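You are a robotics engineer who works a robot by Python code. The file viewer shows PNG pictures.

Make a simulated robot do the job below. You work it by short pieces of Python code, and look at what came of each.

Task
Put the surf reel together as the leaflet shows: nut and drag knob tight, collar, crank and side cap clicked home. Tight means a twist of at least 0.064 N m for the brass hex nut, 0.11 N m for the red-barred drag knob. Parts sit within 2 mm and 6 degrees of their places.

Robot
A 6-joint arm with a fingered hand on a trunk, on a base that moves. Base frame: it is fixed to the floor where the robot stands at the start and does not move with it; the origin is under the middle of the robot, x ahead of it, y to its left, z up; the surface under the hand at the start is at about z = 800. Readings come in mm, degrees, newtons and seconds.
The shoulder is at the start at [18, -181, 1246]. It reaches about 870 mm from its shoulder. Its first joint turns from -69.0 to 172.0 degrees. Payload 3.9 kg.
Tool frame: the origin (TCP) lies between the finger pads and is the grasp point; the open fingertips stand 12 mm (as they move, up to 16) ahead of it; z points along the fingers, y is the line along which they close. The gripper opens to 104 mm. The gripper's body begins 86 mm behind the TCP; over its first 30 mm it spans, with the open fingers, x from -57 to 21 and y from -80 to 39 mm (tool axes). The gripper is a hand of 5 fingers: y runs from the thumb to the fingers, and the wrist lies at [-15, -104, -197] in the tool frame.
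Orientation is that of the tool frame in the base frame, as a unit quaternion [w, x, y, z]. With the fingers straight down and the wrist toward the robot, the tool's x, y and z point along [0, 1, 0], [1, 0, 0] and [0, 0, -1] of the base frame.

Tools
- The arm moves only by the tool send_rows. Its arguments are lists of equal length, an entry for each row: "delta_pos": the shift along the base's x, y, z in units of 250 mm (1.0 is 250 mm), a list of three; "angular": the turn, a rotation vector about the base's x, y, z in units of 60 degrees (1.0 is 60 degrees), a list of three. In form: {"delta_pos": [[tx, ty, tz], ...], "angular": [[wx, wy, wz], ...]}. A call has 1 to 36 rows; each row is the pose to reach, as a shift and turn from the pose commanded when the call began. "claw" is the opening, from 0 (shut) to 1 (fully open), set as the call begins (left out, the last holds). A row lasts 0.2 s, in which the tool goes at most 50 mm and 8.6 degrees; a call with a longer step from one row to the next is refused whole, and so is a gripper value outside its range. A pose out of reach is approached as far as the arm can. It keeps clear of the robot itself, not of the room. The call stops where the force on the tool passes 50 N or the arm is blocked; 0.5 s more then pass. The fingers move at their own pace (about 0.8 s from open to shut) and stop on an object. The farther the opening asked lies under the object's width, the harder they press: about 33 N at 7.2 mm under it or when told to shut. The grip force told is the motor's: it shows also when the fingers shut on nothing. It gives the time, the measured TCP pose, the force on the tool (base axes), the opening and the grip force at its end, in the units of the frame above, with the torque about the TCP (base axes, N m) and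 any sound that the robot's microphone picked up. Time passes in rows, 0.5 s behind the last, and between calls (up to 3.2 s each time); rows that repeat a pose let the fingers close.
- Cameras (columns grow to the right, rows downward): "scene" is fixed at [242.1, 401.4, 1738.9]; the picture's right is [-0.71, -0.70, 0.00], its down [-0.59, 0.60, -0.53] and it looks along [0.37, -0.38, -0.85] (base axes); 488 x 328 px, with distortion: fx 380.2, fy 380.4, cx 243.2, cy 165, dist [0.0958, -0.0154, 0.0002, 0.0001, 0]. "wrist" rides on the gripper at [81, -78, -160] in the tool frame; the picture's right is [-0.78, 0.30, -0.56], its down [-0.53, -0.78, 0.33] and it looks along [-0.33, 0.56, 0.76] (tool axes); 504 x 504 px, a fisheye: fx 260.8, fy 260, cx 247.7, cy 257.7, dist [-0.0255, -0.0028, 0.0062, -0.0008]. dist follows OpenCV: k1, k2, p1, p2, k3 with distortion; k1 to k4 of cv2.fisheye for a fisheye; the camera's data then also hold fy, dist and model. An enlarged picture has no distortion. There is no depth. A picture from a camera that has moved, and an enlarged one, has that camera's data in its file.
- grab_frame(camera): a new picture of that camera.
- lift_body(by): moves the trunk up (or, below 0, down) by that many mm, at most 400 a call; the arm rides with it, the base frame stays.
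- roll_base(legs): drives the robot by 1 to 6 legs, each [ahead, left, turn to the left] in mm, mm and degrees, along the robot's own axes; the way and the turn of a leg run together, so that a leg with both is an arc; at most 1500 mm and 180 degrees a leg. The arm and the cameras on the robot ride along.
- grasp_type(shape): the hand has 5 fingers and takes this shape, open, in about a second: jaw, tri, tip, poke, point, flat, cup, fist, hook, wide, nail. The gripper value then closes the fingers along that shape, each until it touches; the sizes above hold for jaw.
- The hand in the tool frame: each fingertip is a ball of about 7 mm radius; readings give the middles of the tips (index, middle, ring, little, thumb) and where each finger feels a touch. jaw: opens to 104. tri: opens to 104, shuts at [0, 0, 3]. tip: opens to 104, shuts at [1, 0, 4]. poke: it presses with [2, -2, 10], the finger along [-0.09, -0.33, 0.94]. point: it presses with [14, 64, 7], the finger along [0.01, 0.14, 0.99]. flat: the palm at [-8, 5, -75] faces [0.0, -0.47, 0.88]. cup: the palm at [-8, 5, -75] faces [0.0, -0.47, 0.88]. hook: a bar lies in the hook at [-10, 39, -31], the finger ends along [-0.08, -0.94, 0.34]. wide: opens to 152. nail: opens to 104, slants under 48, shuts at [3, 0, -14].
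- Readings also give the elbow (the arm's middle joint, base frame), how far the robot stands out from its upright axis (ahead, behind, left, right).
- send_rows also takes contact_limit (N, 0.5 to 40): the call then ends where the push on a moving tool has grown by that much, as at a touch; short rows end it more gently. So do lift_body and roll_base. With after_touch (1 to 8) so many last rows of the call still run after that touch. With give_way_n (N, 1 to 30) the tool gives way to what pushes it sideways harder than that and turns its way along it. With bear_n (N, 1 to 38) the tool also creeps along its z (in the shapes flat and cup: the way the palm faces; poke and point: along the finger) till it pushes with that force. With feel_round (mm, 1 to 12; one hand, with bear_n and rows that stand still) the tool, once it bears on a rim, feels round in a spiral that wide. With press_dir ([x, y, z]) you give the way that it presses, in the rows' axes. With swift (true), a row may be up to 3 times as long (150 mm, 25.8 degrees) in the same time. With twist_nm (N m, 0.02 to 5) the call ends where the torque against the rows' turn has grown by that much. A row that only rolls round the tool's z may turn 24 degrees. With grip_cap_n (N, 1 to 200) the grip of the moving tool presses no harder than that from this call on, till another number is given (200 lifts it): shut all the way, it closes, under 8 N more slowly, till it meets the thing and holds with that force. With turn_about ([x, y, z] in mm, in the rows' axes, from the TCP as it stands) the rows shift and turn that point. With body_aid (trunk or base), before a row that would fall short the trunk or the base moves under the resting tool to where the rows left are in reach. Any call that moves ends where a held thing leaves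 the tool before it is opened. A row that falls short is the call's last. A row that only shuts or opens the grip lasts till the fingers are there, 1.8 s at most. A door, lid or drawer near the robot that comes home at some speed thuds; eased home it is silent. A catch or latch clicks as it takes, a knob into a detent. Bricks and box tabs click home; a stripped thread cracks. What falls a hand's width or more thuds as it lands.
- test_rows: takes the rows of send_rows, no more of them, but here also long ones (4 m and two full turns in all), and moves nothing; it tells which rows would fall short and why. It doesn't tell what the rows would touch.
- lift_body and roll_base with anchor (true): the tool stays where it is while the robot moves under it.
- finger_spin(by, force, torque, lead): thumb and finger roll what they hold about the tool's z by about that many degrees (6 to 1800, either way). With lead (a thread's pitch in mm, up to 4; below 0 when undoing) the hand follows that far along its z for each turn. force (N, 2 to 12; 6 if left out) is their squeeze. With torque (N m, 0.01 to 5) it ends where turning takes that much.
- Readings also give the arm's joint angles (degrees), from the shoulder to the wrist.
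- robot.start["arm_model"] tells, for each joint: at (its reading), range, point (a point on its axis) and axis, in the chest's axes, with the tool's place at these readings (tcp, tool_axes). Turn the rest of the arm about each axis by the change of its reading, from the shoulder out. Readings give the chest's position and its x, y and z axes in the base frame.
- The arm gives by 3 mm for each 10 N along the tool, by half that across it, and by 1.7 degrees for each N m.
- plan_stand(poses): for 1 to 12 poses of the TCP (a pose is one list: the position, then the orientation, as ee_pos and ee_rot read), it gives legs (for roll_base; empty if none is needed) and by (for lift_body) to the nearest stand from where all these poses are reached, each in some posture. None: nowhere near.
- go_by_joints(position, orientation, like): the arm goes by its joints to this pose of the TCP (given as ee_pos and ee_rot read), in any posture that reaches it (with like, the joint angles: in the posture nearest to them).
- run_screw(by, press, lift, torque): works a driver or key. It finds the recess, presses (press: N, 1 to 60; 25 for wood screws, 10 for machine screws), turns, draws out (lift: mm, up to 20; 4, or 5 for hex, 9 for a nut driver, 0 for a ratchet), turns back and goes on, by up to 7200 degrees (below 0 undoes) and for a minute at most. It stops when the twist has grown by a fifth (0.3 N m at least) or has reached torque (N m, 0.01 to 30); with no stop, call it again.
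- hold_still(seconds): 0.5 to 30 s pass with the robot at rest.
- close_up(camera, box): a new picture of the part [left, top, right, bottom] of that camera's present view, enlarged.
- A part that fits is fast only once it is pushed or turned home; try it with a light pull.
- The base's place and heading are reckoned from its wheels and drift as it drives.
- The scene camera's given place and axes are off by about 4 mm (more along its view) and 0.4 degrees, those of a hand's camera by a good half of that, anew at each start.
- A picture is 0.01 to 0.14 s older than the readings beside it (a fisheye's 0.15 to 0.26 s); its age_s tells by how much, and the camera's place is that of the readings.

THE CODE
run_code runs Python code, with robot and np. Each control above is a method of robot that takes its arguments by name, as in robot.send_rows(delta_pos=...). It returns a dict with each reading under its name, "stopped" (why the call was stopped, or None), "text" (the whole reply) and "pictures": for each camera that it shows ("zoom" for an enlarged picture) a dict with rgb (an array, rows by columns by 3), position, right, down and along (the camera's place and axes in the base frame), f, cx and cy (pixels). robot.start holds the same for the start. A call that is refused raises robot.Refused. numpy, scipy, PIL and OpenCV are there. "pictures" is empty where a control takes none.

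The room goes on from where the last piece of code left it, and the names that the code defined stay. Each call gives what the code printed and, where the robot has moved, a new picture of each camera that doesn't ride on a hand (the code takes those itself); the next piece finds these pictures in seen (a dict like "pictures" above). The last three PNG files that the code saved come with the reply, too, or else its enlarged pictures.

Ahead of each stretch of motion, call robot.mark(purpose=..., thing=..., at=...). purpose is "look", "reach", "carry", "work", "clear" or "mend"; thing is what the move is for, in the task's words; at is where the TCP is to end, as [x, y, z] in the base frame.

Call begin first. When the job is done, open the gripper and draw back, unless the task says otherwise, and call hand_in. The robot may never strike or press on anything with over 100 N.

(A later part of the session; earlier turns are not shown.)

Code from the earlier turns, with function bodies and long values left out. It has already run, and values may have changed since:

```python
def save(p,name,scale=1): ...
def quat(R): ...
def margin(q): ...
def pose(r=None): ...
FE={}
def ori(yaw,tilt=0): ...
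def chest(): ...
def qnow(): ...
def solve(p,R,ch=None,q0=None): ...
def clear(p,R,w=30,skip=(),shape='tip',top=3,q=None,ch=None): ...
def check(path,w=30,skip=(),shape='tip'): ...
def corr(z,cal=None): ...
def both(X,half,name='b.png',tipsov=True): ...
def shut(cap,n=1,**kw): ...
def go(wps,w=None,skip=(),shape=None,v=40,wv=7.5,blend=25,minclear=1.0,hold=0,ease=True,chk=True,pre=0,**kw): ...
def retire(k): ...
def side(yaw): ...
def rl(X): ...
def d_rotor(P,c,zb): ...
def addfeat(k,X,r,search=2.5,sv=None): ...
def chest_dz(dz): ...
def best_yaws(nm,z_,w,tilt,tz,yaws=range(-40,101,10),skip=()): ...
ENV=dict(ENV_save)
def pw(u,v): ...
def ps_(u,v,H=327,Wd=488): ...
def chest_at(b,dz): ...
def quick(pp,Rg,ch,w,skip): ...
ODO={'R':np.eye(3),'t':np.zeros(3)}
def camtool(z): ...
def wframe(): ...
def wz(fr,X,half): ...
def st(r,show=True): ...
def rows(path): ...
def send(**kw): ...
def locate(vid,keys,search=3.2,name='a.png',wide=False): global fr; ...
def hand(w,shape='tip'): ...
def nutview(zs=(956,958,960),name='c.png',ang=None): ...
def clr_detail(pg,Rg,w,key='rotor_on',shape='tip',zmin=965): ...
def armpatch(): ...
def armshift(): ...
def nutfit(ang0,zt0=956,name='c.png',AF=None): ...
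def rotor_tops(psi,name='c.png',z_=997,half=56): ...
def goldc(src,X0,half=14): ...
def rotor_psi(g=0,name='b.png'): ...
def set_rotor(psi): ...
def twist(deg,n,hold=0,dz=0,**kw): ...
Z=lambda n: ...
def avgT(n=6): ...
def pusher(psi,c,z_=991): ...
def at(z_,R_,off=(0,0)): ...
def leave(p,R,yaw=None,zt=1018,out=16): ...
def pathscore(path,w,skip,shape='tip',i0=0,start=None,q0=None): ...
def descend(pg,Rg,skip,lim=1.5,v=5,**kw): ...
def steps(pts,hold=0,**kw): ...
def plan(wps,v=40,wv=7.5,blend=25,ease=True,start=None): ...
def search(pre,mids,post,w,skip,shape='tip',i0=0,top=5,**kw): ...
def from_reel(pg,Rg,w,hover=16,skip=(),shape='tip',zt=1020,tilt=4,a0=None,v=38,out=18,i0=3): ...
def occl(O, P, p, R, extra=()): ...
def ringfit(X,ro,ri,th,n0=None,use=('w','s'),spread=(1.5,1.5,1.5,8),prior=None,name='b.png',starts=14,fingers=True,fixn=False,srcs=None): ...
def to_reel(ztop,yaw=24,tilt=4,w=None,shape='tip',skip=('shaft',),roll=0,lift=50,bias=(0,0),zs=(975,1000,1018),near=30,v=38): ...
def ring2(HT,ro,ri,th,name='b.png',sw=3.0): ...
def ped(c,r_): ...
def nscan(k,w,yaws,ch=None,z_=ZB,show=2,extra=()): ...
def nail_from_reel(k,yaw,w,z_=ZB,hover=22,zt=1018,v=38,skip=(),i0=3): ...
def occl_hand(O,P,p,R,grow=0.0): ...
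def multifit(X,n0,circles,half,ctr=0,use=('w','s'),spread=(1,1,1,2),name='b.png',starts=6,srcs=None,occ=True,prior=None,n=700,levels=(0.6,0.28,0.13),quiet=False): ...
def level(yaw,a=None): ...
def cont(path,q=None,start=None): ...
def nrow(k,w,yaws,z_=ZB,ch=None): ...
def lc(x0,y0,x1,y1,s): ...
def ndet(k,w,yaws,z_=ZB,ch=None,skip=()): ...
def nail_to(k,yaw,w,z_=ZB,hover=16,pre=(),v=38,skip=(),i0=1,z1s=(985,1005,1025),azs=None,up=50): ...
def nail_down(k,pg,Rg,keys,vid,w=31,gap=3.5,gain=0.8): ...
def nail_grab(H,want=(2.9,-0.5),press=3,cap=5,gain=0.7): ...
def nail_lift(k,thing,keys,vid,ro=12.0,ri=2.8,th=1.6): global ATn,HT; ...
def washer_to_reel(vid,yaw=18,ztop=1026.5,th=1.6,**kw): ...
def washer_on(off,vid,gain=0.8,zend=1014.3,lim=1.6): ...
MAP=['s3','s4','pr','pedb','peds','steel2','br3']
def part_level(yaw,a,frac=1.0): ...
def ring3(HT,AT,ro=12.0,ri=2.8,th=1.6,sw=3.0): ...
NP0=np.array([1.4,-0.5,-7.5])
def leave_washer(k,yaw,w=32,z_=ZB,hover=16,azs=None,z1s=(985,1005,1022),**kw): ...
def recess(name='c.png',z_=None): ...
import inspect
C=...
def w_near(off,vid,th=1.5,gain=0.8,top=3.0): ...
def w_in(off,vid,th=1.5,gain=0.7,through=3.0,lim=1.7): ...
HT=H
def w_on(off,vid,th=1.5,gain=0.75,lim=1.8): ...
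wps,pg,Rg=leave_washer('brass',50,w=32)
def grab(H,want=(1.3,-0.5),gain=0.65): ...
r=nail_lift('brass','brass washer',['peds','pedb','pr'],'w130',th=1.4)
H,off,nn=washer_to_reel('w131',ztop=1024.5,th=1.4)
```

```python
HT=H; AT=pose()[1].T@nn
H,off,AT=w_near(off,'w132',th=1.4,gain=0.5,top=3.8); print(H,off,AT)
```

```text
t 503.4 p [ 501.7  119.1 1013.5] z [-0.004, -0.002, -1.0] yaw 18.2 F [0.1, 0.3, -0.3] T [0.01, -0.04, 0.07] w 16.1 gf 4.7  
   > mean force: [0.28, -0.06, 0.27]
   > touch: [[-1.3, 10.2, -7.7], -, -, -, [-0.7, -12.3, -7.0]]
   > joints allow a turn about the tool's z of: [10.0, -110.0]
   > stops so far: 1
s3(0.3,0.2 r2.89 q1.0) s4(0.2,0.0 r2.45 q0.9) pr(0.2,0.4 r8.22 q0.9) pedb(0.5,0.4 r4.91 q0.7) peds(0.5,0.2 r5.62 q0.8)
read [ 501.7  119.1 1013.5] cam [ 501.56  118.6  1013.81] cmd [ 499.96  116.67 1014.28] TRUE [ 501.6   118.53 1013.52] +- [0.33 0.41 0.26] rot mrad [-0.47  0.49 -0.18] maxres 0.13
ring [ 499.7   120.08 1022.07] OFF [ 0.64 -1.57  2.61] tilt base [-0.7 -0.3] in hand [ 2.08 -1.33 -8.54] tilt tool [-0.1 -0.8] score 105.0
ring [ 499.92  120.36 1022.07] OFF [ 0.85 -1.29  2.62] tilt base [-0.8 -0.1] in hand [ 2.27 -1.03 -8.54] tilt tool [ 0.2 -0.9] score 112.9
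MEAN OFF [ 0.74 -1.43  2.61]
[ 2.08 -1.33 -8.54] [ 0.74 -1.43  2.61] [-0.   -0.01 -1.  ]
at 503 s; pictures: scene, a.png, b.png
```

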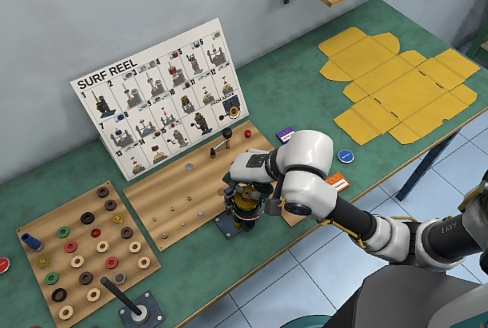

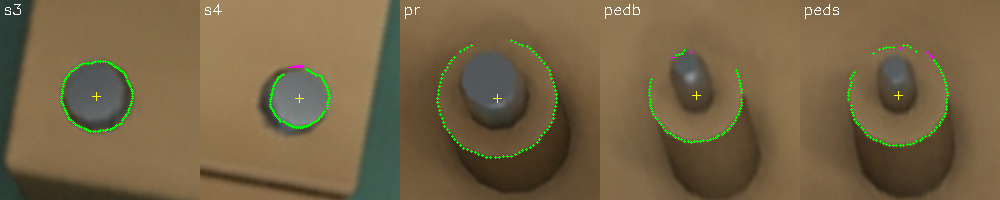

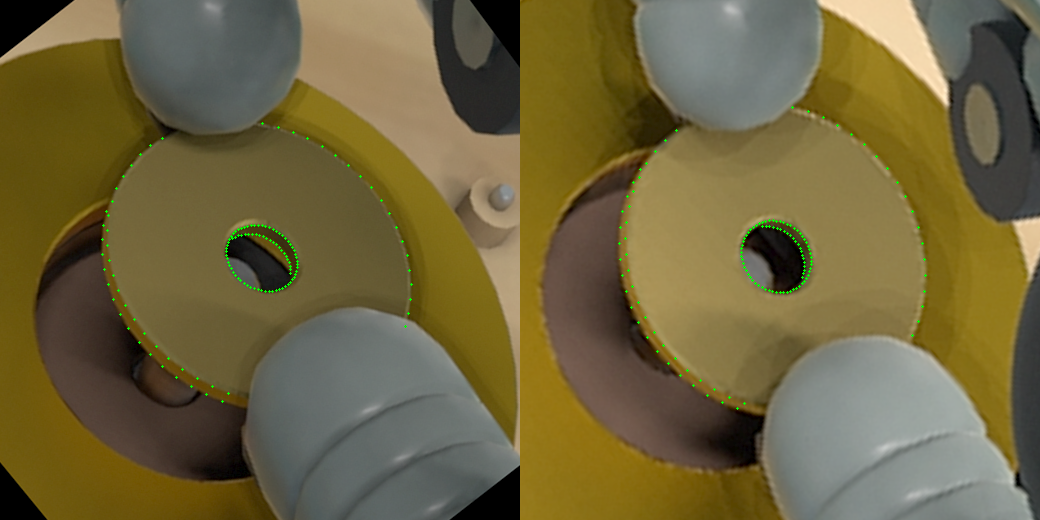

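```python
HT=H
def w_in(off,vid,th=1.5,gain=0.7,through=3.0,lim=1.9):
    d=np.r_[-gain*off[:2],0]; g=max(off[2]-th,0.3); D=off[2]+through
    zs=[0.0,0.15*g,0.4*g,0.8*g,g+0.3,g+1.0,g+1.8,g+2.7,(g+2.7+D)/2,D]
    r=steps([d*(0.6 if i==0 else 1)+[0,0,-z_] for i,z_ in enumerate(zs)],hold=1,contact_limit=lim)
    p,R=locate(vid,MAP); return ring3(HT,AT,th=th)
H,off,AT=w_in(off,'w133',th=1.4,gain=0.75); print(H,off,AT)
```

```text
t 505.7 p [ 499.5  118.9 1008.9] z [-0.004, -0.002, -1.0] yaw 18.2 F [1.3, 0.7, 0.7] T [-0.01, 0.02, 0.0] w 16.1 gf 4.6 STOP: stopped in row 9: the force on the tool changed by as much as was asked; the commanded pose now lies on the row's line, as far along as the tool got
   > touch: [[-0.9, 10.2, -8.2], -, -, -, [-0.9, -12.1, -7.4]]
   > joints allow a turn about the tool's z of: [10.0, -110.0]
   > stops so far: 1
   > stopped in row 9: the force on the tool changed by as much as was asked; the commanded pose now lies on the row's line, as far along as the tool got
s3(-1.5,1.1 r2.91 q1.0) s4(-1.9,-0.1 r2.43 q0.9) pr(-1.6,1.2 r8.24 q0.9) pedb(-1.5,1.1 r4.88 q0.7) peds(-1.4,0.9 r5.60 q0.9)
read [ 499.5  118.9 1008.9] cam [ 498.31  120.93 1010.56] cmd [ 499.5  118.9 1008.9] TRUE [ 500.33  119.98 1009.46] +- [0.35 0.41 0.26] rot mrad [ 0.32 -0.94  0.31] maxres 0.11
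ring [ 498.44  121.64 1017.99] OFF [-0.63 -0.02 -1.47] tilt base [-0.7  0.8] in hand [ 2.17 -1.3  -8.52] tilt tool [ 1.  -0.7] score 83.5
ring [ 498.34  121.8  1017.99] OFF [-0.73  0.15 -1.46] tilt base [-0.9  1.2] in hand [ 2.36 -1.35 -8.52] tilt tool [ 1.4 -0.7] score 88.1
MEAN OFF [-0.68  0.06 -1.46]
[ 2.17 -1.3  -8.52] [-0.68  0.06 -1.46] [ 0.02 -0.01 -1.  ]
at 506 s; pictures: scene, a.png, b.png
```

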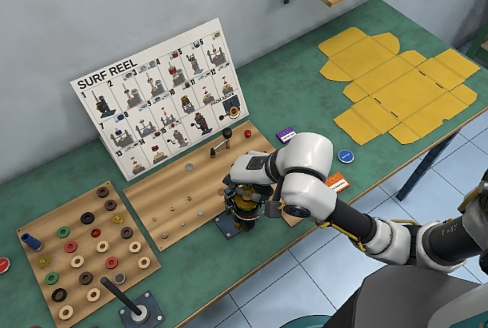

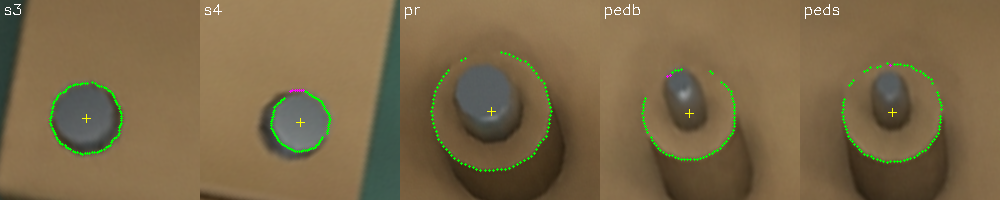

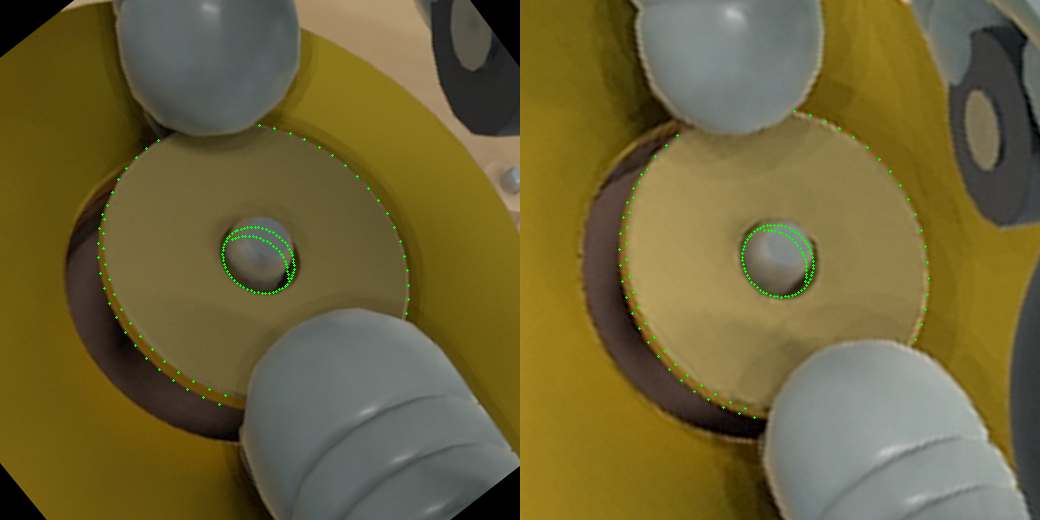

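```python
for yw in (70,80):
    wps,pg,Rg=leave_washer('br1',yw,w=32); print(pg)
    print(clear(pg,Rg,32,('br1','board'),'nail'))
```

```text
220 {'n': 12, 'dq': 13, 'tot': 146, 'err': np.float64(0.2), 'mm': np.float64(8.2), 'cl': (12.3, 'spool_on', 'thumb', 2)} [([625.0, 85.0, 1005.0], 44)]
222 {'n': 13, 'dq': 13, 'tot': 144, 'err': np.float64(0.2), 'mm': np.float64(8.2), 'cl': (15.5, 'spool_on', 'thumb', 3)} [([568.0, 101.0, 1022.0], 18)]
rows 12 clear [(10.0, 'spool_on', 'fing0', 0), (10.5, 'shaft', 'thumb', 1), (15.2, 'board', 'fing0', 11), (30.7, 'rotor_on', 'thumb', 2)] jmargin 8.2 ikerr 0.2 dq 13
every row is in reach
fingertips at the last pose, as now bent (base frame): [[634.0, 97.0, 829.0], [639.0, 77.0, 873.0], [653.0, 68.0, 880.0], [664.0, 63.0, 886.0], [622.0, 66.0, 830.0]]
[631.79  83.   800.3 ]
[(31.2, 'post', 'palm'), (32.2, 'rotor_on', 'cam'), (39.5, 'spool_on', 'cam')]
240 {'n': 13, 'dq': 13, 'tot': 162, 'err': np.float64(0.2), 'mm': np.float64(8.2), 'cl': (12.6, 'spool_on', 'thumb', 2)} [([626.0, 85.0, 1005.0], 49)]
244 {'n': 15, 'dq': 12, 'tot': 160, 'err': np.float64(0.2), 'mm': np.float64(8.2), 'cl': (16.3, 'shaft', 'thumb', 2)} [([568.0, 101.0, 1022.0], 18)]
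rows 13 clear [(10.1, 'spool_on', 'fing0', 0), (10.4, 'shaft', 'thumb', 1), (15.2, 'board', 'fing0', 12), (30.4, 'post', 'palm', 10)] jmargin 8.2 ikerr 0.2 dq 13
every row is in reach
fingertips at the last pose, as now bent (base frame): [[631.0, 97.0, 829.0], [640.0, 78.0, 873.0], [655.0, 73.0, 880.0], [667.0, 69.0, 886.0], [625.0, 65.0, 830.0]]
[631.77  83.25 800.3 ]
[(30.4, 'post', 'palm'), (51.4, 'stem', 'palm'), (52.5, 'rotor_on', 'cam')]
at 506 s; pictures: scene
```

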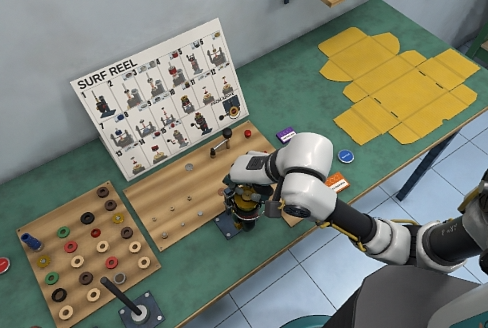

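```python
wps,pg,Rg=leave_washer('br1',72,w=32)
robot.mark(purpose='reach',thing='brown washer',at=pg.round().tolist())
r=go(wps,w=32,pre=2,hold=4,shape='nail',skip=('br1',),v=38,grip_cap_n=20)
recess()
p,R=locate('w134',['br1','steel1','peds','pedb','pr','s2'],search=5); print(p-pg, R.T@(FE['br1'][:3]-p))
```

```text
225 {'n': 12, 'dq': 14, 'tot': 149, 'err': np.float64(0.2), 'mm': np.float64(8.2), 'cl': (12.3, 'spool_on', 'thumb', 2)} [([625.0, 85.0, 1005.0], 45)]
227 {'n': 14, 'dq': 12, 'tot': 147, 'err': np.float64(0.1), 'mm': np.float64(8.2), 'cl': (15.6, 'spool_on', 'thumb', 3)} [([568.0, 101.0, 1022.0], 18)]
rows 12 clear [(10.0, 'spool_on', 'fing0', 0), (10.5, 'shaft', 'thumb', 1), (15.2, 'board', 'fing0', 11), (30.7, 'rotor_on', 'thumb', 2)] jmargin 8.2 ikerr 0.2 dq 14
every row is in reach
fingertips at the last pose, as now bent (base frame): [[633.0, 97.0, 829.0], [639.0, 77.0, 873.0], [654.0, 69.0, 880.0], [665.0, 64.0, 886.0], [623.0, 66.0, 830.0]]
rows 18 clear [(5.0, 'spool_on', 'fing0', 0), (10.5, 'shaft', 'thumb', 3), (15.2, 'board', 'fing0', 13), (30.3, 'rotor_on', 'thumb', 0)] jmargin 8.2 ikerr 0.2 dq 14
t 511.0 p [633.4  82.1 815.6] z [0.002, -0.002, -1.0] yaw 71.6 F [-0.7, 0.7, -1.1] T [0.03, -0.02, 0.01] w 32.0 gf 0.0  
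   > mean force: [0.16, 0.04, -0.04]
   > joints allow a turn about the tool's z of: [180.0, -40.0]
   > stops so far: 1
   err [ 1.61 -0.95 -0.7 ] [-0.13 -0.1  -0.42]
br1(1.1,0.7 r12.13 q0.8) steel1(4.7,-0.1 r11.38 q0.1 REJ) peds(1.6,2.0 r5.59 q0.6) pedb(1.8,2.7 r4.95 q0.3 REJ) pr(-4.8,-3.5 r8.97 q0.1 REJ) s2(2.2,1.3 r2.04 q0.4 REJ)
read [633.4  82.1 815.6] cam [632.71  83.7  815.94] cmd [630.97  81.97 815.74] TRUE [632.43  83.35 814.62] +- [0.27 0.2  0.38] rot mrad [-0.37  0.21 -0.61] maxres 0.06
[ 0.64  0.3  14.32] [ 1.91 -0.99  5.43]
at 511 s; pictures: scene, c.png, a.png
```

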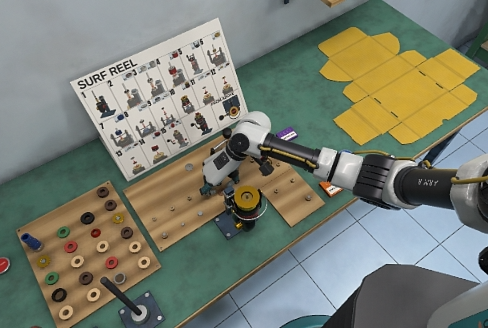

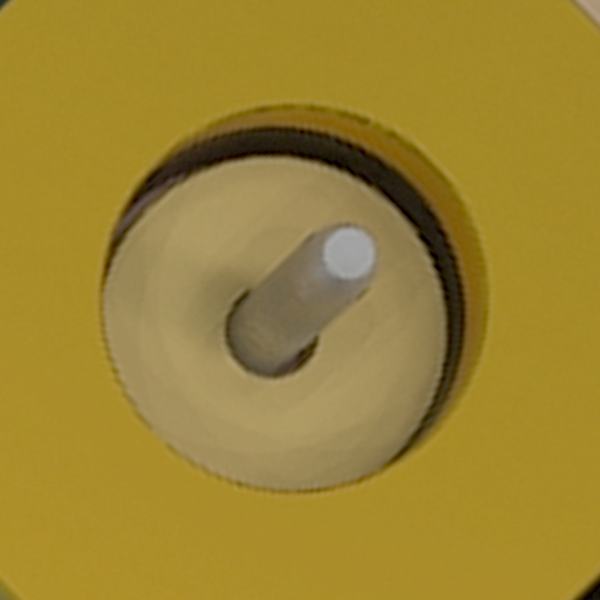

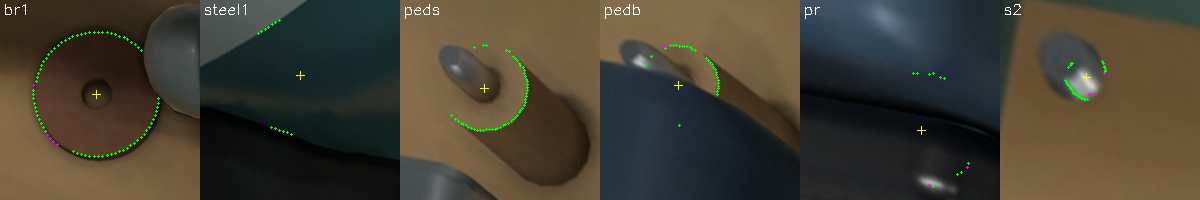

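```python
H=nail_down('br1',pg,Rg,['br1','peds'],'w135',w=32,gap=3.0,gain=0.4)
```

```text
rows 5 clear [(31.9, 'post', 'palm', 0), (35.7, 'rotor_on', 'cam', 0), (42.9, 'spool_on', 'cam', 0), (53.1, 'stem', 'palm', 0)] jmargin 48.0 ikerr 0.0 dq 5
t 512.2 p [632.5  82.7 804.5] z [0.0, 0.002, -1.0] yaw 72.1 F [0.6, -0.1, -1.0] T [0.03, 0.06, 0.03] w 32.0 gf 0.1  
   > mean force: [0.46, -0.25, 0.04]
   > joints allow a turn about the tool's z of: [180.0, -40.0]
   > stops so far: 1
   err [ 0.33 -0.53  1.2 ] [ 0.11 -0.02  0.05]
br1(1.9,0.5 r12.13 q0.8) peds(2.3,1.6 r5.60 q0.5)
read [632.5  82.7 804.5] cam [632.33  83.17 806.14] cmd [630.71  81.85 804.42] TRUE [631.31  83.04 804.86] +- [0.28 0.2  0.37] rot mrad [ 0.18 -0.1   0.01] maxres 0.04
off [-0.48 -0.    4.56] in hand [ 0.95 -0.35 -4.32] [2.7, 23.1, -13.6] [2.7, -24.3, -15.4]
at 512 s; pictures: scene, a.png
```

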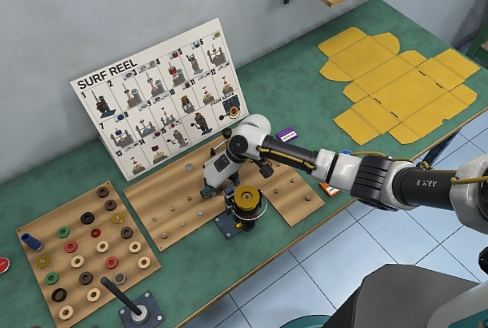

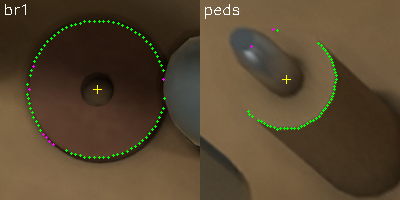

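```python
r=grab(H)
r=nail_lift('br1','brown washer',['peds'],'w136',th=1.5); print(HT,ATn,r['touch'])
```

```text
t 513.2 p [631.9  82.8 800.1] z [0.0, 0.0, -1.0] yaw 72.1 F [0.4, -0.2, 1.1] T [0.01, 0.01, 0.01] w 32.3 gf 0.0  
   > mean force: [-0.14, 0.64, 1.8]
   > touch: [[5.2, 18.9, -7.1], -, -, -, [1.9, -23.9, -7.5]]
   > joints allow a turn about the tool's z of: [180.0, -40.0]
   > stops so far: 1
t 514.7 p [633.4  81.5 801.7] z [0.0, 0.002, -1.0] yaw 72.1 F [-0.5, -0.4, 4.2] T [0.02, -0.02, -0.04] w 17.8 gf 5.5  
   > mean force: [0.21, 0.77, 3.33]
   > touch: [[4.9, 11.6, -6.5], -, -, -, [0.6, -13.3, -6.4]]
   > joints allow a turn about the tool's z of: [180.0, -40.0]
   > stops so far: 1
tips [2.7, 15.3, -13.7] [2.7, -17.6, -15.1]
t 516.2 p [631.9  82.1 819.7] z [0.0, 0.002, -1.0] yaw 72.1 F [0.2, 0.6, 0.0] T [-0.02, 0.01, 0.0] w 17.6 gf 2.8  
   > mean force: [-0.01, 0.01, 0.15]
   > touch: [[4.4, 11.4, -6.8], -, -, -, [1.4, -12.2, -6.9]]
   > joints allow a turn about the tool's z of: [190.0, -50.0]
   > stops so far: 1
peds(-0.3,-0.5 r5.56 q0.5)
read [631.9  82.1 819.7] cam [630.3   80.68 818.99] cmd [633.4  81.5 821.7] TRUE [630.72  81.29 818.93] +- [0.51 0.55 0.51] rot mrad [-0.22  0.1   0.15] maxres 0.02
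[3.0, 15.7, -13.3] [1.7, -18.0, -15.1]
ring [628.52  81.59 827.04] OFF [ 129.46  -40.07 -192.41] tilt base [0.2 0.9] in hand [ 2.18 -0.41 -8.11] tilt tool [0.1 0.8] score 63.3
[ 2.18 -0.41 -8.11] [ 0.    0.01 -1.  ] [[4.4, 11.4, -6.8], None, None, None, [1.4, -12.2, -6.9]]
at 516 s; pictures: scene, a.png, b.png
```

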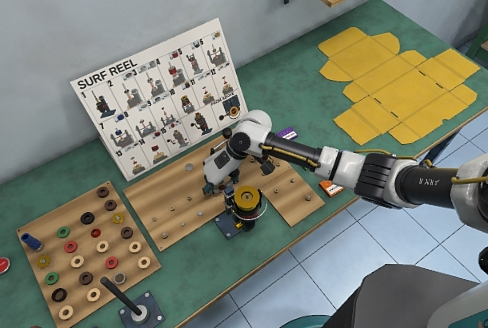

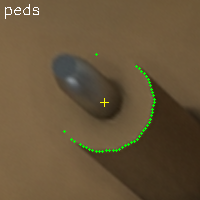

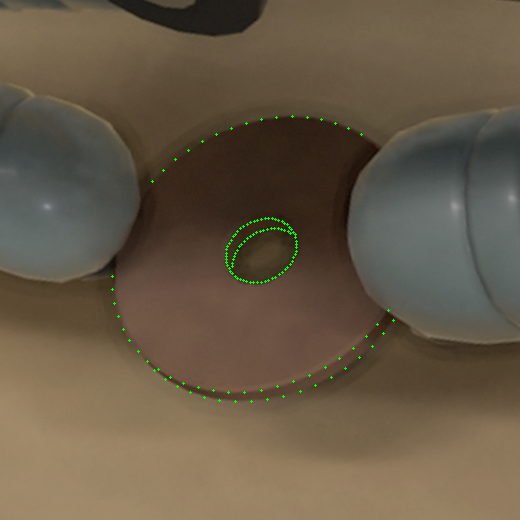

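```python
H,off,nn=washer_to_reel('w137',ztop=1024.3,th=1.5); print(H,off,nn)
```

```text
295 {'n': 13, 'dq': 13, 'tot': 143, 'err': np.float64(0.1), 'mm': np.float64(8.2), 'cl': (6.5, 'shaft', 'thumb', 11)} [([567.0, 100.0, 1015.0], 18), ([537.0, 109.0, 1019.0], 18)]
297 {'n': 14, 'dq': 12, 'tot': 143, 'err': np.float64(0.1), 'mm': np.float64(8.2), 'cl': (6.5, 'shaft', 'thumb', 12)} [([591.0, 93.0, 985.0], 18), ([537.0, 109.0, 1019.0], 18)]
held height by distance [(91, 975), (82, 995), (72, 1015), (45, 1026), (22, 1026), (7, 1025), (0, 1024)]
washer clearance (4.2, 'shaft')
rows 19 clear [(6.5, 'shaft', 'thumb', 11), (11.8, 'spool_on', 'fing0', 12), (14.6, 'post', 'thumb', 4), (23.7, 'board', 'fing0', 0)] jmargin 8.2 ikerr 0.1 dq 13
t 518.3 p [590.   93.1 968.1] z [0.005, 0.006, -1.0] yaw 36.5 F [0.4, -0.2, -0.4] T [0.04, -0.03, 0.0] w 5.7 gf 0.1 STOP: stopped in row 9: the held thing left the tool; the commanded pose is now the measured one
   > joints allow a turn about the tool's z of: [110.0, -90.0]
   > stops so far: 1
   > stopped in row 9: the held thing left the tool; the commanded pose is now the measured one
   err [ 89.87 -26.6  -48.09] [ 0.3  -0.36 18.51]
Traceback (most recent call last):
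  File "code298", line 1, in <module>
    H,off,nn=washer_to_reel('w137',ztop=1024.3,th=1.5); print(H,off,nn)
             ~~~~~~~~~~~~~~^^^^^^^^^^^^^^^^^^^^^^^^^^^
  File "code254", line 6, in washer_to_reel
    r=go(wps,hold=6,shape='nail',v=38); assert not r['stopped']
                                               ^^^^^^^^^^^^^^^^
AssertionError
at 518 s; pictures: scene
```

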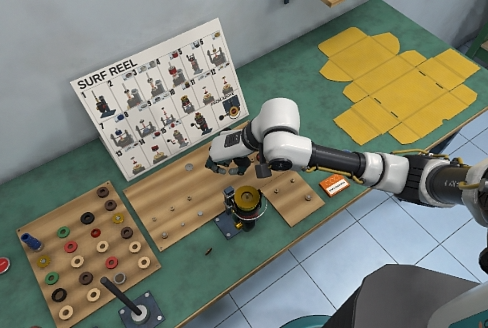

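```python
g=robot.grab_frame(camera='scene'); print(g['text'][:300])
z=robot.close_up(camera='scene',box=[120,180,300,320]); save(z['pictures']['zoom'],'a.png')
save(g['pictures']['scene'],'b.png',2)
```

```text
taken
at 519 s; pictures: a.png, b.png
```

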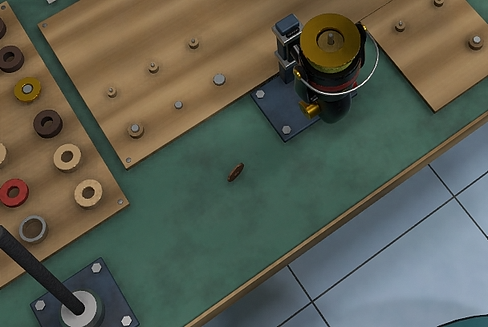

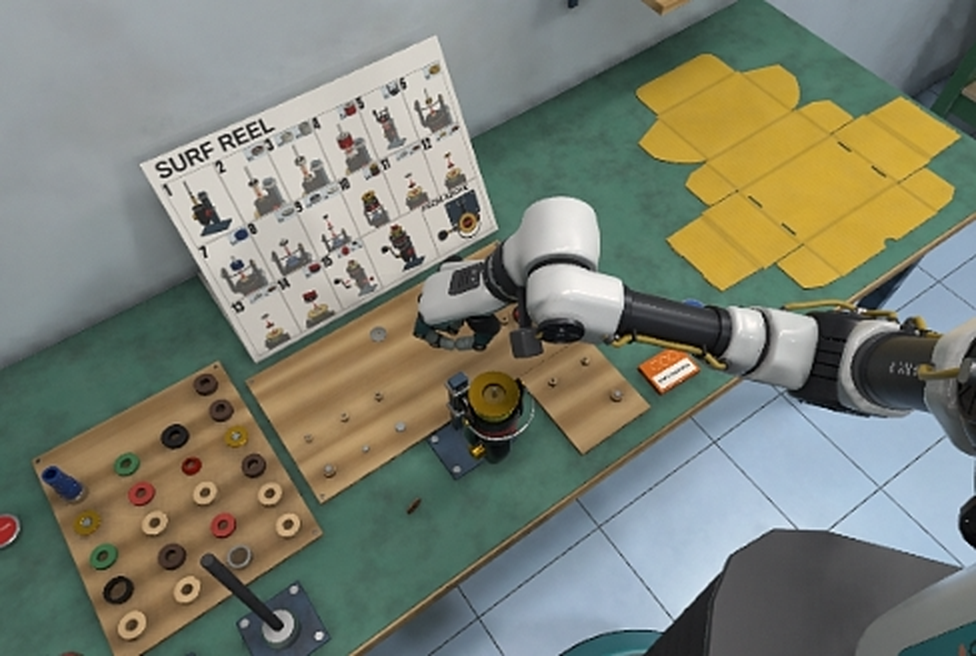

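```python
z=robot.close_up(camera='scene',box=[160,215,250,290]); save(z['pictures']['zoom'],'a.png')
```

```text
at 519 s; pictures: a.png
```

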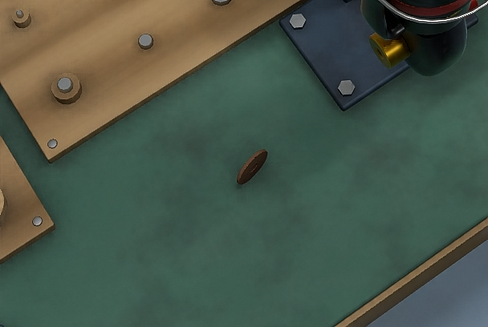

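```python
zz=z['pictures']['zoom']; c=corr(dict(zz))
def ray(c,u,v):
    d=np.array(c['along'])+np.array(c['right'])*(u-c['cx'])/c['f']+np.array(c['down'])*(v-c['cy'])/c['f']; return np.array(c['position']),d/np.linalg.norm(d)
def onz(c,u,v,z_):
    O,d=ray(c,u,v); return O+d*(z_-O[2])/d[2]
for z_ in (812,): print(onz(c,252,167,z_),onz(c,238,183,z_),onz(c,266,151,z_))
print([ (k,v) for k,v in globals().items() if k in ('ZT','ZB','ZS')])
Xw=onz(c,252,167,812)
p,R=locate('w138',['s3','pr','pedb','peds','steel1'],search=5)
both(Xw,30,tipsov=False)
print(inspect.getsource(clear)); print(list(ENV))
```

```text
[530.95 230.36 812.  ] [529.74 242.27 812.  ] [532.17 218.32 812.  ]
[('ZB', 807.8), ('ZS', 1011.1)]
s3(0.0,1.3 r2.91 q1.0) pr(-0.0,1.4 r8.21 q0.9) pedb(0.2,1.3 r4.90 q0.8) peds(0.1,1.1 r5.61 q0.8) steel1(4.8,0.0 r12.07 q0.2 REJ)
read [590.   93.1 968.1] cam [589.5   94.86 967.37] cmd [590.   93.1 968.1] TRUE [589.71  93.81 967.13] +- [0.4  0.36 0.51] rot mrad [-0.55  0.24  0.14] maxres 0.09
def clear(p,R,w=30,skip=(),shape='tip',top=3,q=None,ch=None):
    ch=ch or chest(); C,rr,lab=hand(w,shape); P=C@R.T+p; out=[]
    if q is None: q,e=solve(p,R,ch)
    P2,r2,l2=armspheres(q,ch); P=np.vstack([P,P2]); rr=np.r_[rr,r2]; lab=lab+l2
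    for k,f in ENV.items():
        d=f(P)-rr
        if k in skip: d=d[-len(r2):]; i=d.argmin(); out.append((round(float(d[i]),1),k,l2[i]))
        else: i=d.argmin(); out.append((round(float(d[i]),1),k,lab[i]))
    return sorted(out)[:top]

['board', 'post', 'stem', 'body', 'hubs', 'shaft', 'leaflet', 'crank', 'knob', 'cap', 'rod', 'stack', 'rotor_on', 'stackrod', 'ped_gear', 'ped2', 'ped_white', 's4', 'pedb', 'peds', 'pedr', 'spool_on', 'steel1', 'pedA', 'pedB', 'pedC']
at 519 s; pictures: a.png, b.png
```

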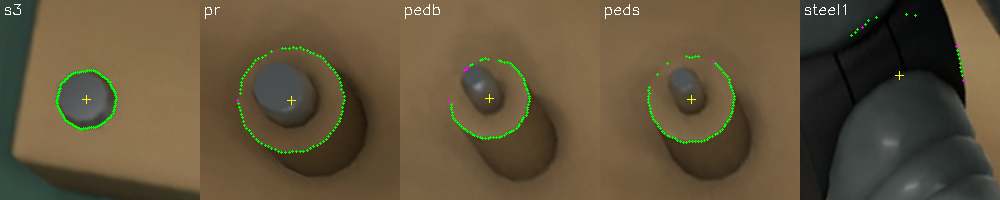

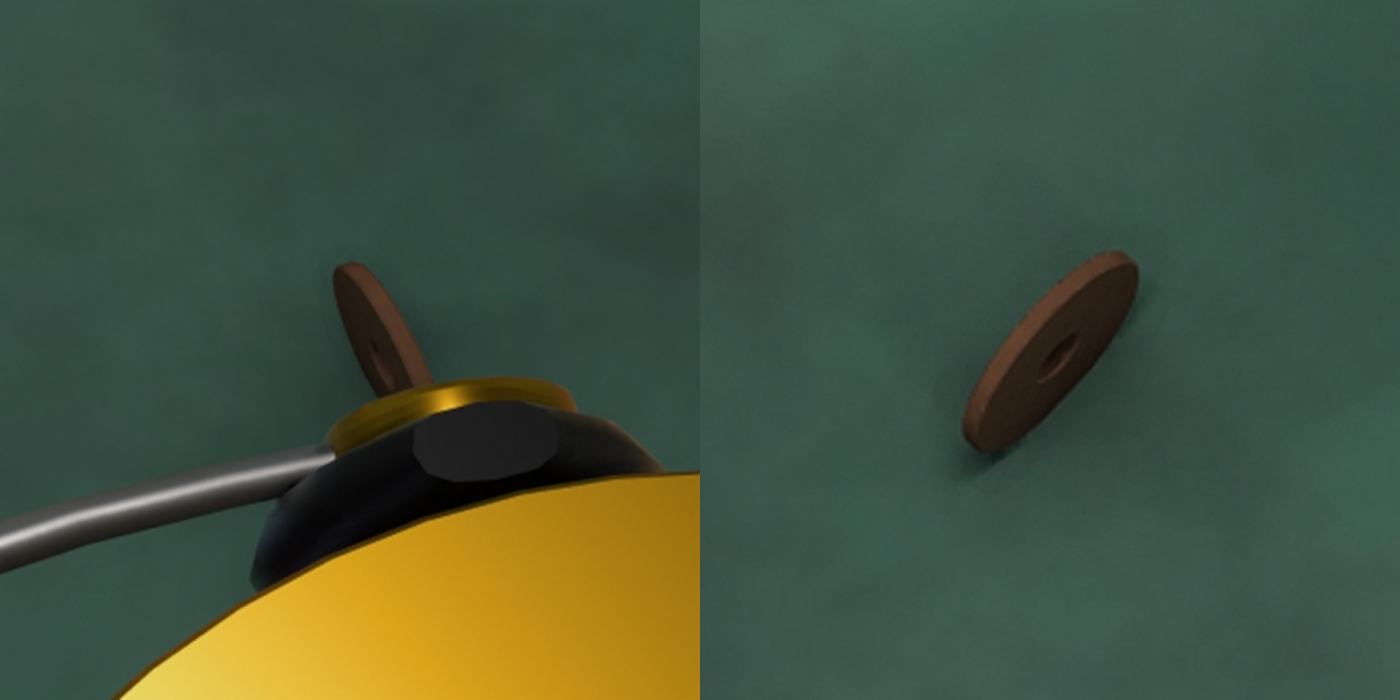

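```python
C,nn=ringfit(Xw+[-1,0,0],12.0,2.8,2.0,n0=[-0.995,-0.1,0],spread=(1.5,1.5,1.5,4),fingers=False,starts=10); print(C,nn)
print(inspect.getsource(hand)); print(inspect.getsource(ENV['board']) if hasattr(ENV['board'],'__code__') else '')
```

```text
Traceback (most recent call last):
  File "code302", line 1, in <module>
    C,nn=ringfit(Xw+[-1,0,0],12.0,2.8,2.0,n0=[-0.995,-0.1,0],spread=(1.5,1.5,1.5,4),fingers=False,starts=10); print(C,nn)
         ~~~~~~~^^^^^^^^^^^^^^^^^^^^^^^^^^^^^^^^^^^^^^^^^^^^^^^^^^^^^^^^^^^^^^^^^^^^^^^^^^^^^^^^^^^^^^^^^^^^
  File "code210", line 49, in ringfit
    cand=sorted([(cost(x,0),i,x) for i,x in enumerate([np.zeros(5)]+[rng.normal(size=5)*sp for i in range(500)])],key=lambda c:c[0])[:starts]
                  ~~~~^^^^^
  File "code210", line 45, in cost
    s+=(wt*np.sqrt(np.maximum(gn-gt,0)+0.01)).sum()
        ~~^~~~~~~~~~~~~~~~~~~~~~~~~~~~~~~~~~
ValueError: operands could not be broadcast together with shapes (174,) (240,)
at 519 s; pictures: 2001_zoom.png, 2002_zoom.png
```

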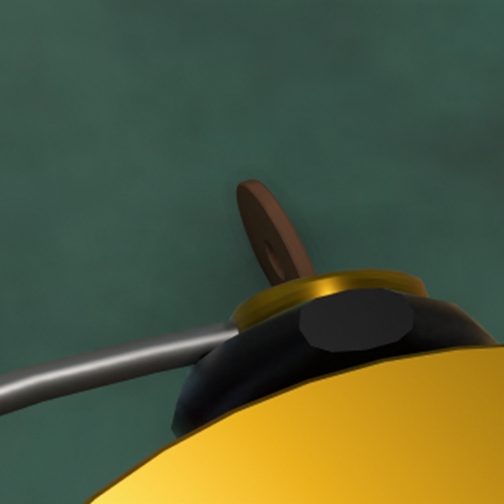

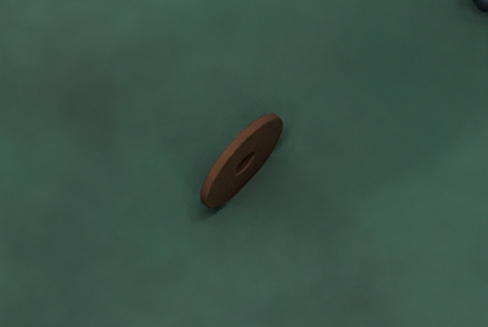

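```python
C,nn=ringfit(Xw+[-1,0,0],12.0,2.8,2.0,n0=[-0.995,-0.1,0],spread=(1.5,1.5,1.5,4),starts=10); print(C,nn)
```

```text
ring [530.68 229.85 810.37] OFF [  31.61  108.2  -209.09] tilt base [-57.2  -3.4] in hand [144.55  31.44 157.11] tilt tool [ 31.  -48.2] score 146.5
[530.68 229.85 810.37] [-1.   -0.06 -0.01]
at 519 s; pictures: b.png
```

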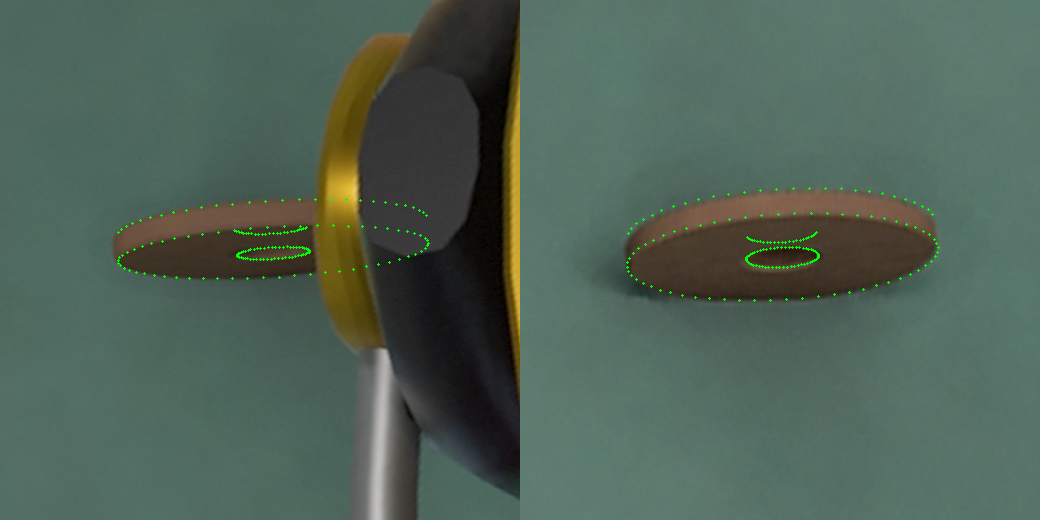

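```python
ZT=798.6; WE=C.copy(); NE=nn.copy()
Cf=np.r_[WE[:2]-NE[:2]*14.0,ZT+2]; print(Cf)
print(qnow(),chest()[0] if isinstance(chest(),tuple) else chest())
for yw in range(-50,81,10):
    Rg=ori(yw,0); pg=np.r_[Cf[:2],ZT]-Rg@NP0
    q,e=solve(pg,Rg); print(yw,np.round(q).astype(int),round(e,1),'m',round(margin(q).min()),clear(pg,Rg,32,('board',),'nail',3,q))
```

```text
[544.66 230.68 800.6 ]
[ -1.2  33.4 117.5  31.  -74.4   7.9] [  22.9  158.2 1346.6]
-50 [ 16 -15  59 -53 -77  96] 0.0 m 8 [(15.6, 'hubs', 'prox3'), (30.5, 'body', 'prox3'), (39.5, 'rotor_on', 'palm')]
-40 [ 13 -15  64 -53 -72  86] 0.1 m 8 [(19.1, 'hubs', 'palm'), (34.5, 'body', 'prox3'), (38.0, 'rotor_on', 'palm')]
-30 [ 10 -15  69 -51 -66  75] 0.0 m 8 [(23.6, 'hubs', 'palm'), (34.5, 'rotor_on', 'palm'), (38.2, 'body', 'palm')]
-20 [  7 -14  73 -47 -61  64] 0.1 m 9 [(25.3, 'hubs', 'palm'), (31.0, 'rotor_on', 'palm'), (40.3, 'body', 'palm')]
-10 [  5 -13  76 -42 -56  52] 0.0 m 10 [(24.8, 'rotor_on', 'palm'), (25.4, 'hubs', 'palm'), (38.9, 'body', 'palm')]
0 [  4 -11  80 -34 -53  40] 0.0 m 12 [(15.5, 'rotor_on', 'wristj'), (25.0, 'hubs', 'palm'), (28.8, 'spool_on', 'wristj')]
10 [  3 -10  82 -25 -52  26] 0.0 m 13 [(-2.4, 'rotor_on', 'wristj'), (11.3, 'spool_on', 'wristj'), (22.5, 'hubs', 'palm')]
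20 [  3  -8  85 -15 -51  12] 0.0 m 15 [(-20.5, 'rotor_on', 'wristj'), (-6.6, 'spool_on', 'wristj'), (13.7, 'stack', 'wrist')]
30 [  3  -5  87  -4 -53  -1] 0.1 m 18 [(-38.7, 'rotor_on', 'wristj'), (-24.9, 'spool_on', 'wristj'), (0.4, 'stack', 'wrist')]
40 [  4  -2  88   6 -55 -14] 0.0 m 21 [(-46.2, 'rotor_on', 'wrist'), (-43.1, 'spool_on', 'wristj'), (-17.2, 'shaft', 'wristj')]
50 [  5   1  88  15 -58 -25] 0.0 m 24 [(-48.9, 'spool_on', 'wrist'), (-46.5, 'rotor_on', 'wrist'), (-34.3, 'shaft', 'wristj')]
60 [  7   3  86  24 -62 -36] 0.0 m 26 [(-48.9, 'spool_on', 'wristj'), (-41.3, 'rotor_on', 'wristj'), (-37.2, 'shaft', 'wrist')]
70 [  9   5  84  31 -66 -46] 0.1 m 28 [(-48.9, 'spool_on', 'wrist'), (-33.2, 'rotor_on', 'wristj'), (-24.6, 'shaft', 'wrist')]
80 [ 12   7  81  37 -71 -57] 0.0 m 30 [(-39.2, 'spool_on', 'forearm'), (-26.8, 'rotor_on', 'forearm'), (-16.6, 'shaft', 'forearm')]
at 519 s; pictures: none, as the robot has not moved
```

```python
Rg=ori(-12,0); NT=np.array([2,-16.5,-7.5])
pA=np.r_[WE[0]-9,WE[1],817.0]-Rg@NT; print(pA)
p,R=pose(); mids=[]
for a in ((610,160),(625,175),(600,190),(590,170)):
  for z1 in (930,965):
    for y1 in (0,12,25):
      for b in ((560,232),(545,230)):
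        mids.append([(np.r_[a,z1],ori(y1,0),35),(np.r_[b,885],Rg,30)])
post=[(pA+[0,0,22],Rg)]
m=search([],mids,post,32,('board',),'nail',i0=0,top=3,v=38); wps=m+post
path=plan(wps,v=38); check(path,32,('board',),'nail'); print(robot.test_rows(**rows(path))['text'][:200])
```

```text
[537.41 224.47 809.5 ]
178 {'n': 11, 'dq': 11, 'tot': 112, 'err': np.float64(0.2), 'mm': np.float64(7.7), 'cl': (14.3, 'rotor_on', 'palm', 10)} [([610, 160, 930], 12), ([560, 232, 885], -12)]
179 {'n': 12, 'dq': 10, 'tot': 111, 'err': np.float64(0.2), 'mm': np.float64(7.7), 'cl': (14.3, 'rotor_on', 'palm', 11)} [([610, 160, 930], 0), ([560, 232, 885], -12)]
179 {'n': 11, 'dq': 11, 'tot': 113, 'err': np.float64(0.2), 'mm': np.float64(6.8), 'cl': (14.2, 'spool_on', 'palm', 5)} [([610, 160, 930], 12), ([545, 230, 885], -12)]
rows 11 clear [(14.3, 'rotor_on', 'palm', 10), (17.7, 'spool_on', 'palm', 5), (19.4, 'hubs', 'curl3', 10), (19.6, 'post', 'thumb', 3)] jmargin 7.7 ikerr 0.2 dq 11
would fall short: row 7, 8, 9, 10, 11 (row 7: the arm would meet the robot's body; short by 14.0 mm and 3.0 degrees; another posture of the arm reaches the last pose; with body_aid the robot looks for
at 519 s; pictures: scene
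```

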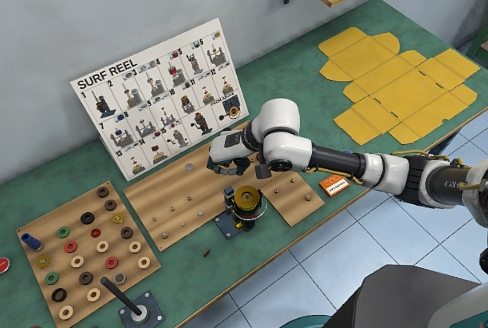

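```python
print(robot.test_rows(**rows(path))['text'][:900])
fs=[k for k,v in globals().items() if inspect.isfunction(v)]
print(fs)
print(ODO)
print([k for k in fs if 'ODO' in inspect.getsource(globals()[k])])
```

```text
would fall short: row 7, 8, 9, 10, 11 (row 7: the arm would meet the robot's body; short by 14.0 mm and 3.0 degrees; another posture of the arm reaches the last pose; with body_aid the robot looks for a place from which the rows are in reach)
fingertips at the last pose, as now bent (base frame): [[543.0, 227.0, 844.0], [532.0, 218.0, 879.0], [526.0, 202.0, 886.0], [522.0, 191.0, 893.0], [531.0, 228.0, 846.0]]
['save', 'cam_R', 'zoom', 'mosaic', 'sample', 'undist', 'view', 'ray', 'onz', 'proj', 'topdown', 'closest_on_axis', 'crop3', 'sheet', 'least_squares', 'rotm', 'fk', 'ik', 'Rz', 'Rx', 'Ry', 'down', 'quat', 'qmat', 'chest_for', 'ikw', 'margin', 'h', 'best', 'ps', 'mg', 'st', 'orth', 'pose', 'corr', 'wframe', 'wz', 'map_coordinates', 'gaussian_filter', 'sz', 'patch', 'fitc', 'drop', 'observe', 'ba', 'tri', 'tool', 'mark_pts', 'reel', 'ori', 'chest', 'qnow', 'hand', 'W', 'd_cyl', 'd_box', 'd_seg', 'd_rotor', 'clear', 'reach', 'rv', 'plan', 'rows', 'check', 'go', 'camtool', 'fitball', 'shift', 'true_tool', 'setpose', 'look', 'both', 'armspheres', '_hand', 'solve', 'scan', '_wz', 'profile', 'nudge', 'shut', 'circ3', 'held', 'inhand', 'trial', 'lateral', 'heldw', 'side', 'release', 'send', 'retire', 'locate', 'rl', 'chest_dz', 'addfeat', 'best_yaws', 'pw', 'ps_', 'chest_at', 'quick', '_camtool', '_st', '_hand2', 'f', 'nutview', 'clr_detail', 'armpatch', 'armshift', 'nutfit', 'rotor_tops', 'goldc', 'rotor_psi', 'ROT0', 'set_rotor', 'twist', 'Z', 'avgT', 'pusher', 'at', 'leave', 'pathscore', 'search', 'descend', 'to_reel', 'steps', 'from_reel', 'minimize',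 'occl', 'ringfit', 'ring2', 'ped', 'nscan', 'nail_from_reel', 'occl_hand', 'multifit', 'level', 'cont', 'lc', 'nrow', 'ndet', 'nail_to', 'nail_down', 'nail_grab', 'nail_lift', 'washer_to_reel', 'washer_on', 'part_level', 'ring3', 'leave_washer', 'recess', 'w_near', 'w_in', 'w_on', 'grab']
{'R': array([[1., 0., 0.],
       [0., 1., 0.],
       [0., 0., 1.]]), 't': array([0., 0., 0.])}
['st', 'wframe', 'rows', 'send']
at 519 s; pictures: scene
```

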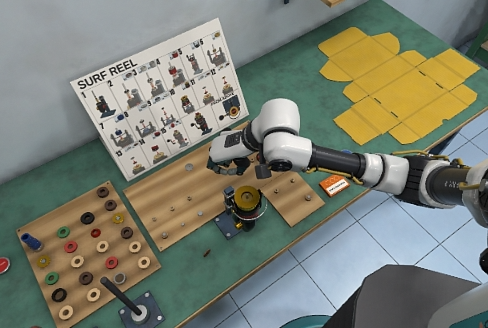

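```python
for yw in (-12,-6,0,4):
    Rg=ori(yw,0); pg=np.r_[Cf[:2],ZT]-Rg@NP0; pA=np.r_[WE[0]-9,WE[1],817.0]-Rg@NT
    path=plan([(np.array([610,160,930.]),ori(15,0),35),(np.array([560,232,885.]),Rg,30),(pA+[0,0,20],Rg,5),(pA,Rg,2),(pg,Rg)],v=38)
    t=robot.test_rows(**rows(path))['text']; print(yw,len(path),t[:150].split('\n')[0]); check(path,32,('board',),'nail')
Rg=ori(-12,0); pg=np.r_[Cf[:2],ZT]-Rg@NP0; pA=np.r_[WE[0]-9,WE[1],817.0]-Rg@NT
P=[list(pA)+quat(Rg),list(pg)+quat(Rg),[555,230,890]+quat(Rg),[500,120,1017]+quat(ori(18,0))]
print(robot.plan_stand(poses=[[float(x) for x in q] for q in P])['text'])
```

```text
-12 14 would fall short: row 7, 8, 9, 10, 11, 12, 13, 14 (row 7: the arm would meet the robot's body; short by 13.0 mm and 3.0 degrees; another posture of th
rows 14 clear [(14.5, 'rotor_on', 'palm', 10), (17.2, 'spool_on', 'palm', 5), (18.6, 'post', 'thumb', 3), (19.7, 'hubs', 'curl3', 9)] jmargin 7.7 ikerr 0.2 dq 11
-6 13 would fall short: row 7, 8, 9, 10, 11, 12, 13 (row 7: the arm would meet the robot's body; short by 35.0 mm and 5.0 degrees; another posture of the ar
rows 13 clear [(14.9, 'rotor_on', 'palm', 9), (16.3, 'spool_on', 'palm', 5), (18.4, 'post', 'thumb', 3), (22.0, 'hubs', 'curl3', 8)] jmargin 8.6 ikerr 0.1 dq 12
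0 13 would fall short: row 7, 8, 9, 10, 11, 12, 13 (row 7: the arm would meet the robot's body; short by 33.0 mm and 3.0 degrees; no clear posture reaches 
rows 13 clear [(13.1, 'rotor_on', 'palm', 9), (15.2, 'spool_on', 'palm', 5), (18.4, 'post', 'thumb', 3), (24.8, 'hubs', 'curl3', 8)] jmargin 9.5 ikerr 0.2 dq 12
4 13 would fall short: row 7, 8, 9, 10, 11, 12, 13 (row 7: the arm would meet the robot's body; short by 27.0 mm and 2.0 degrees; no clear posture reaches 
rows 13 clear [(8.3, 'rotor_on', 'wristj', 12), (14.6, 'spool_on', 'palm', 5), (18.3, 'post', 'thumb', 3), (23.8, 'hubs', 'palm', 12)] jmargin 10.1 ikerr 0.2 dq 12
legs: []
by: 0.0
at 519 s; pictures: scene
```

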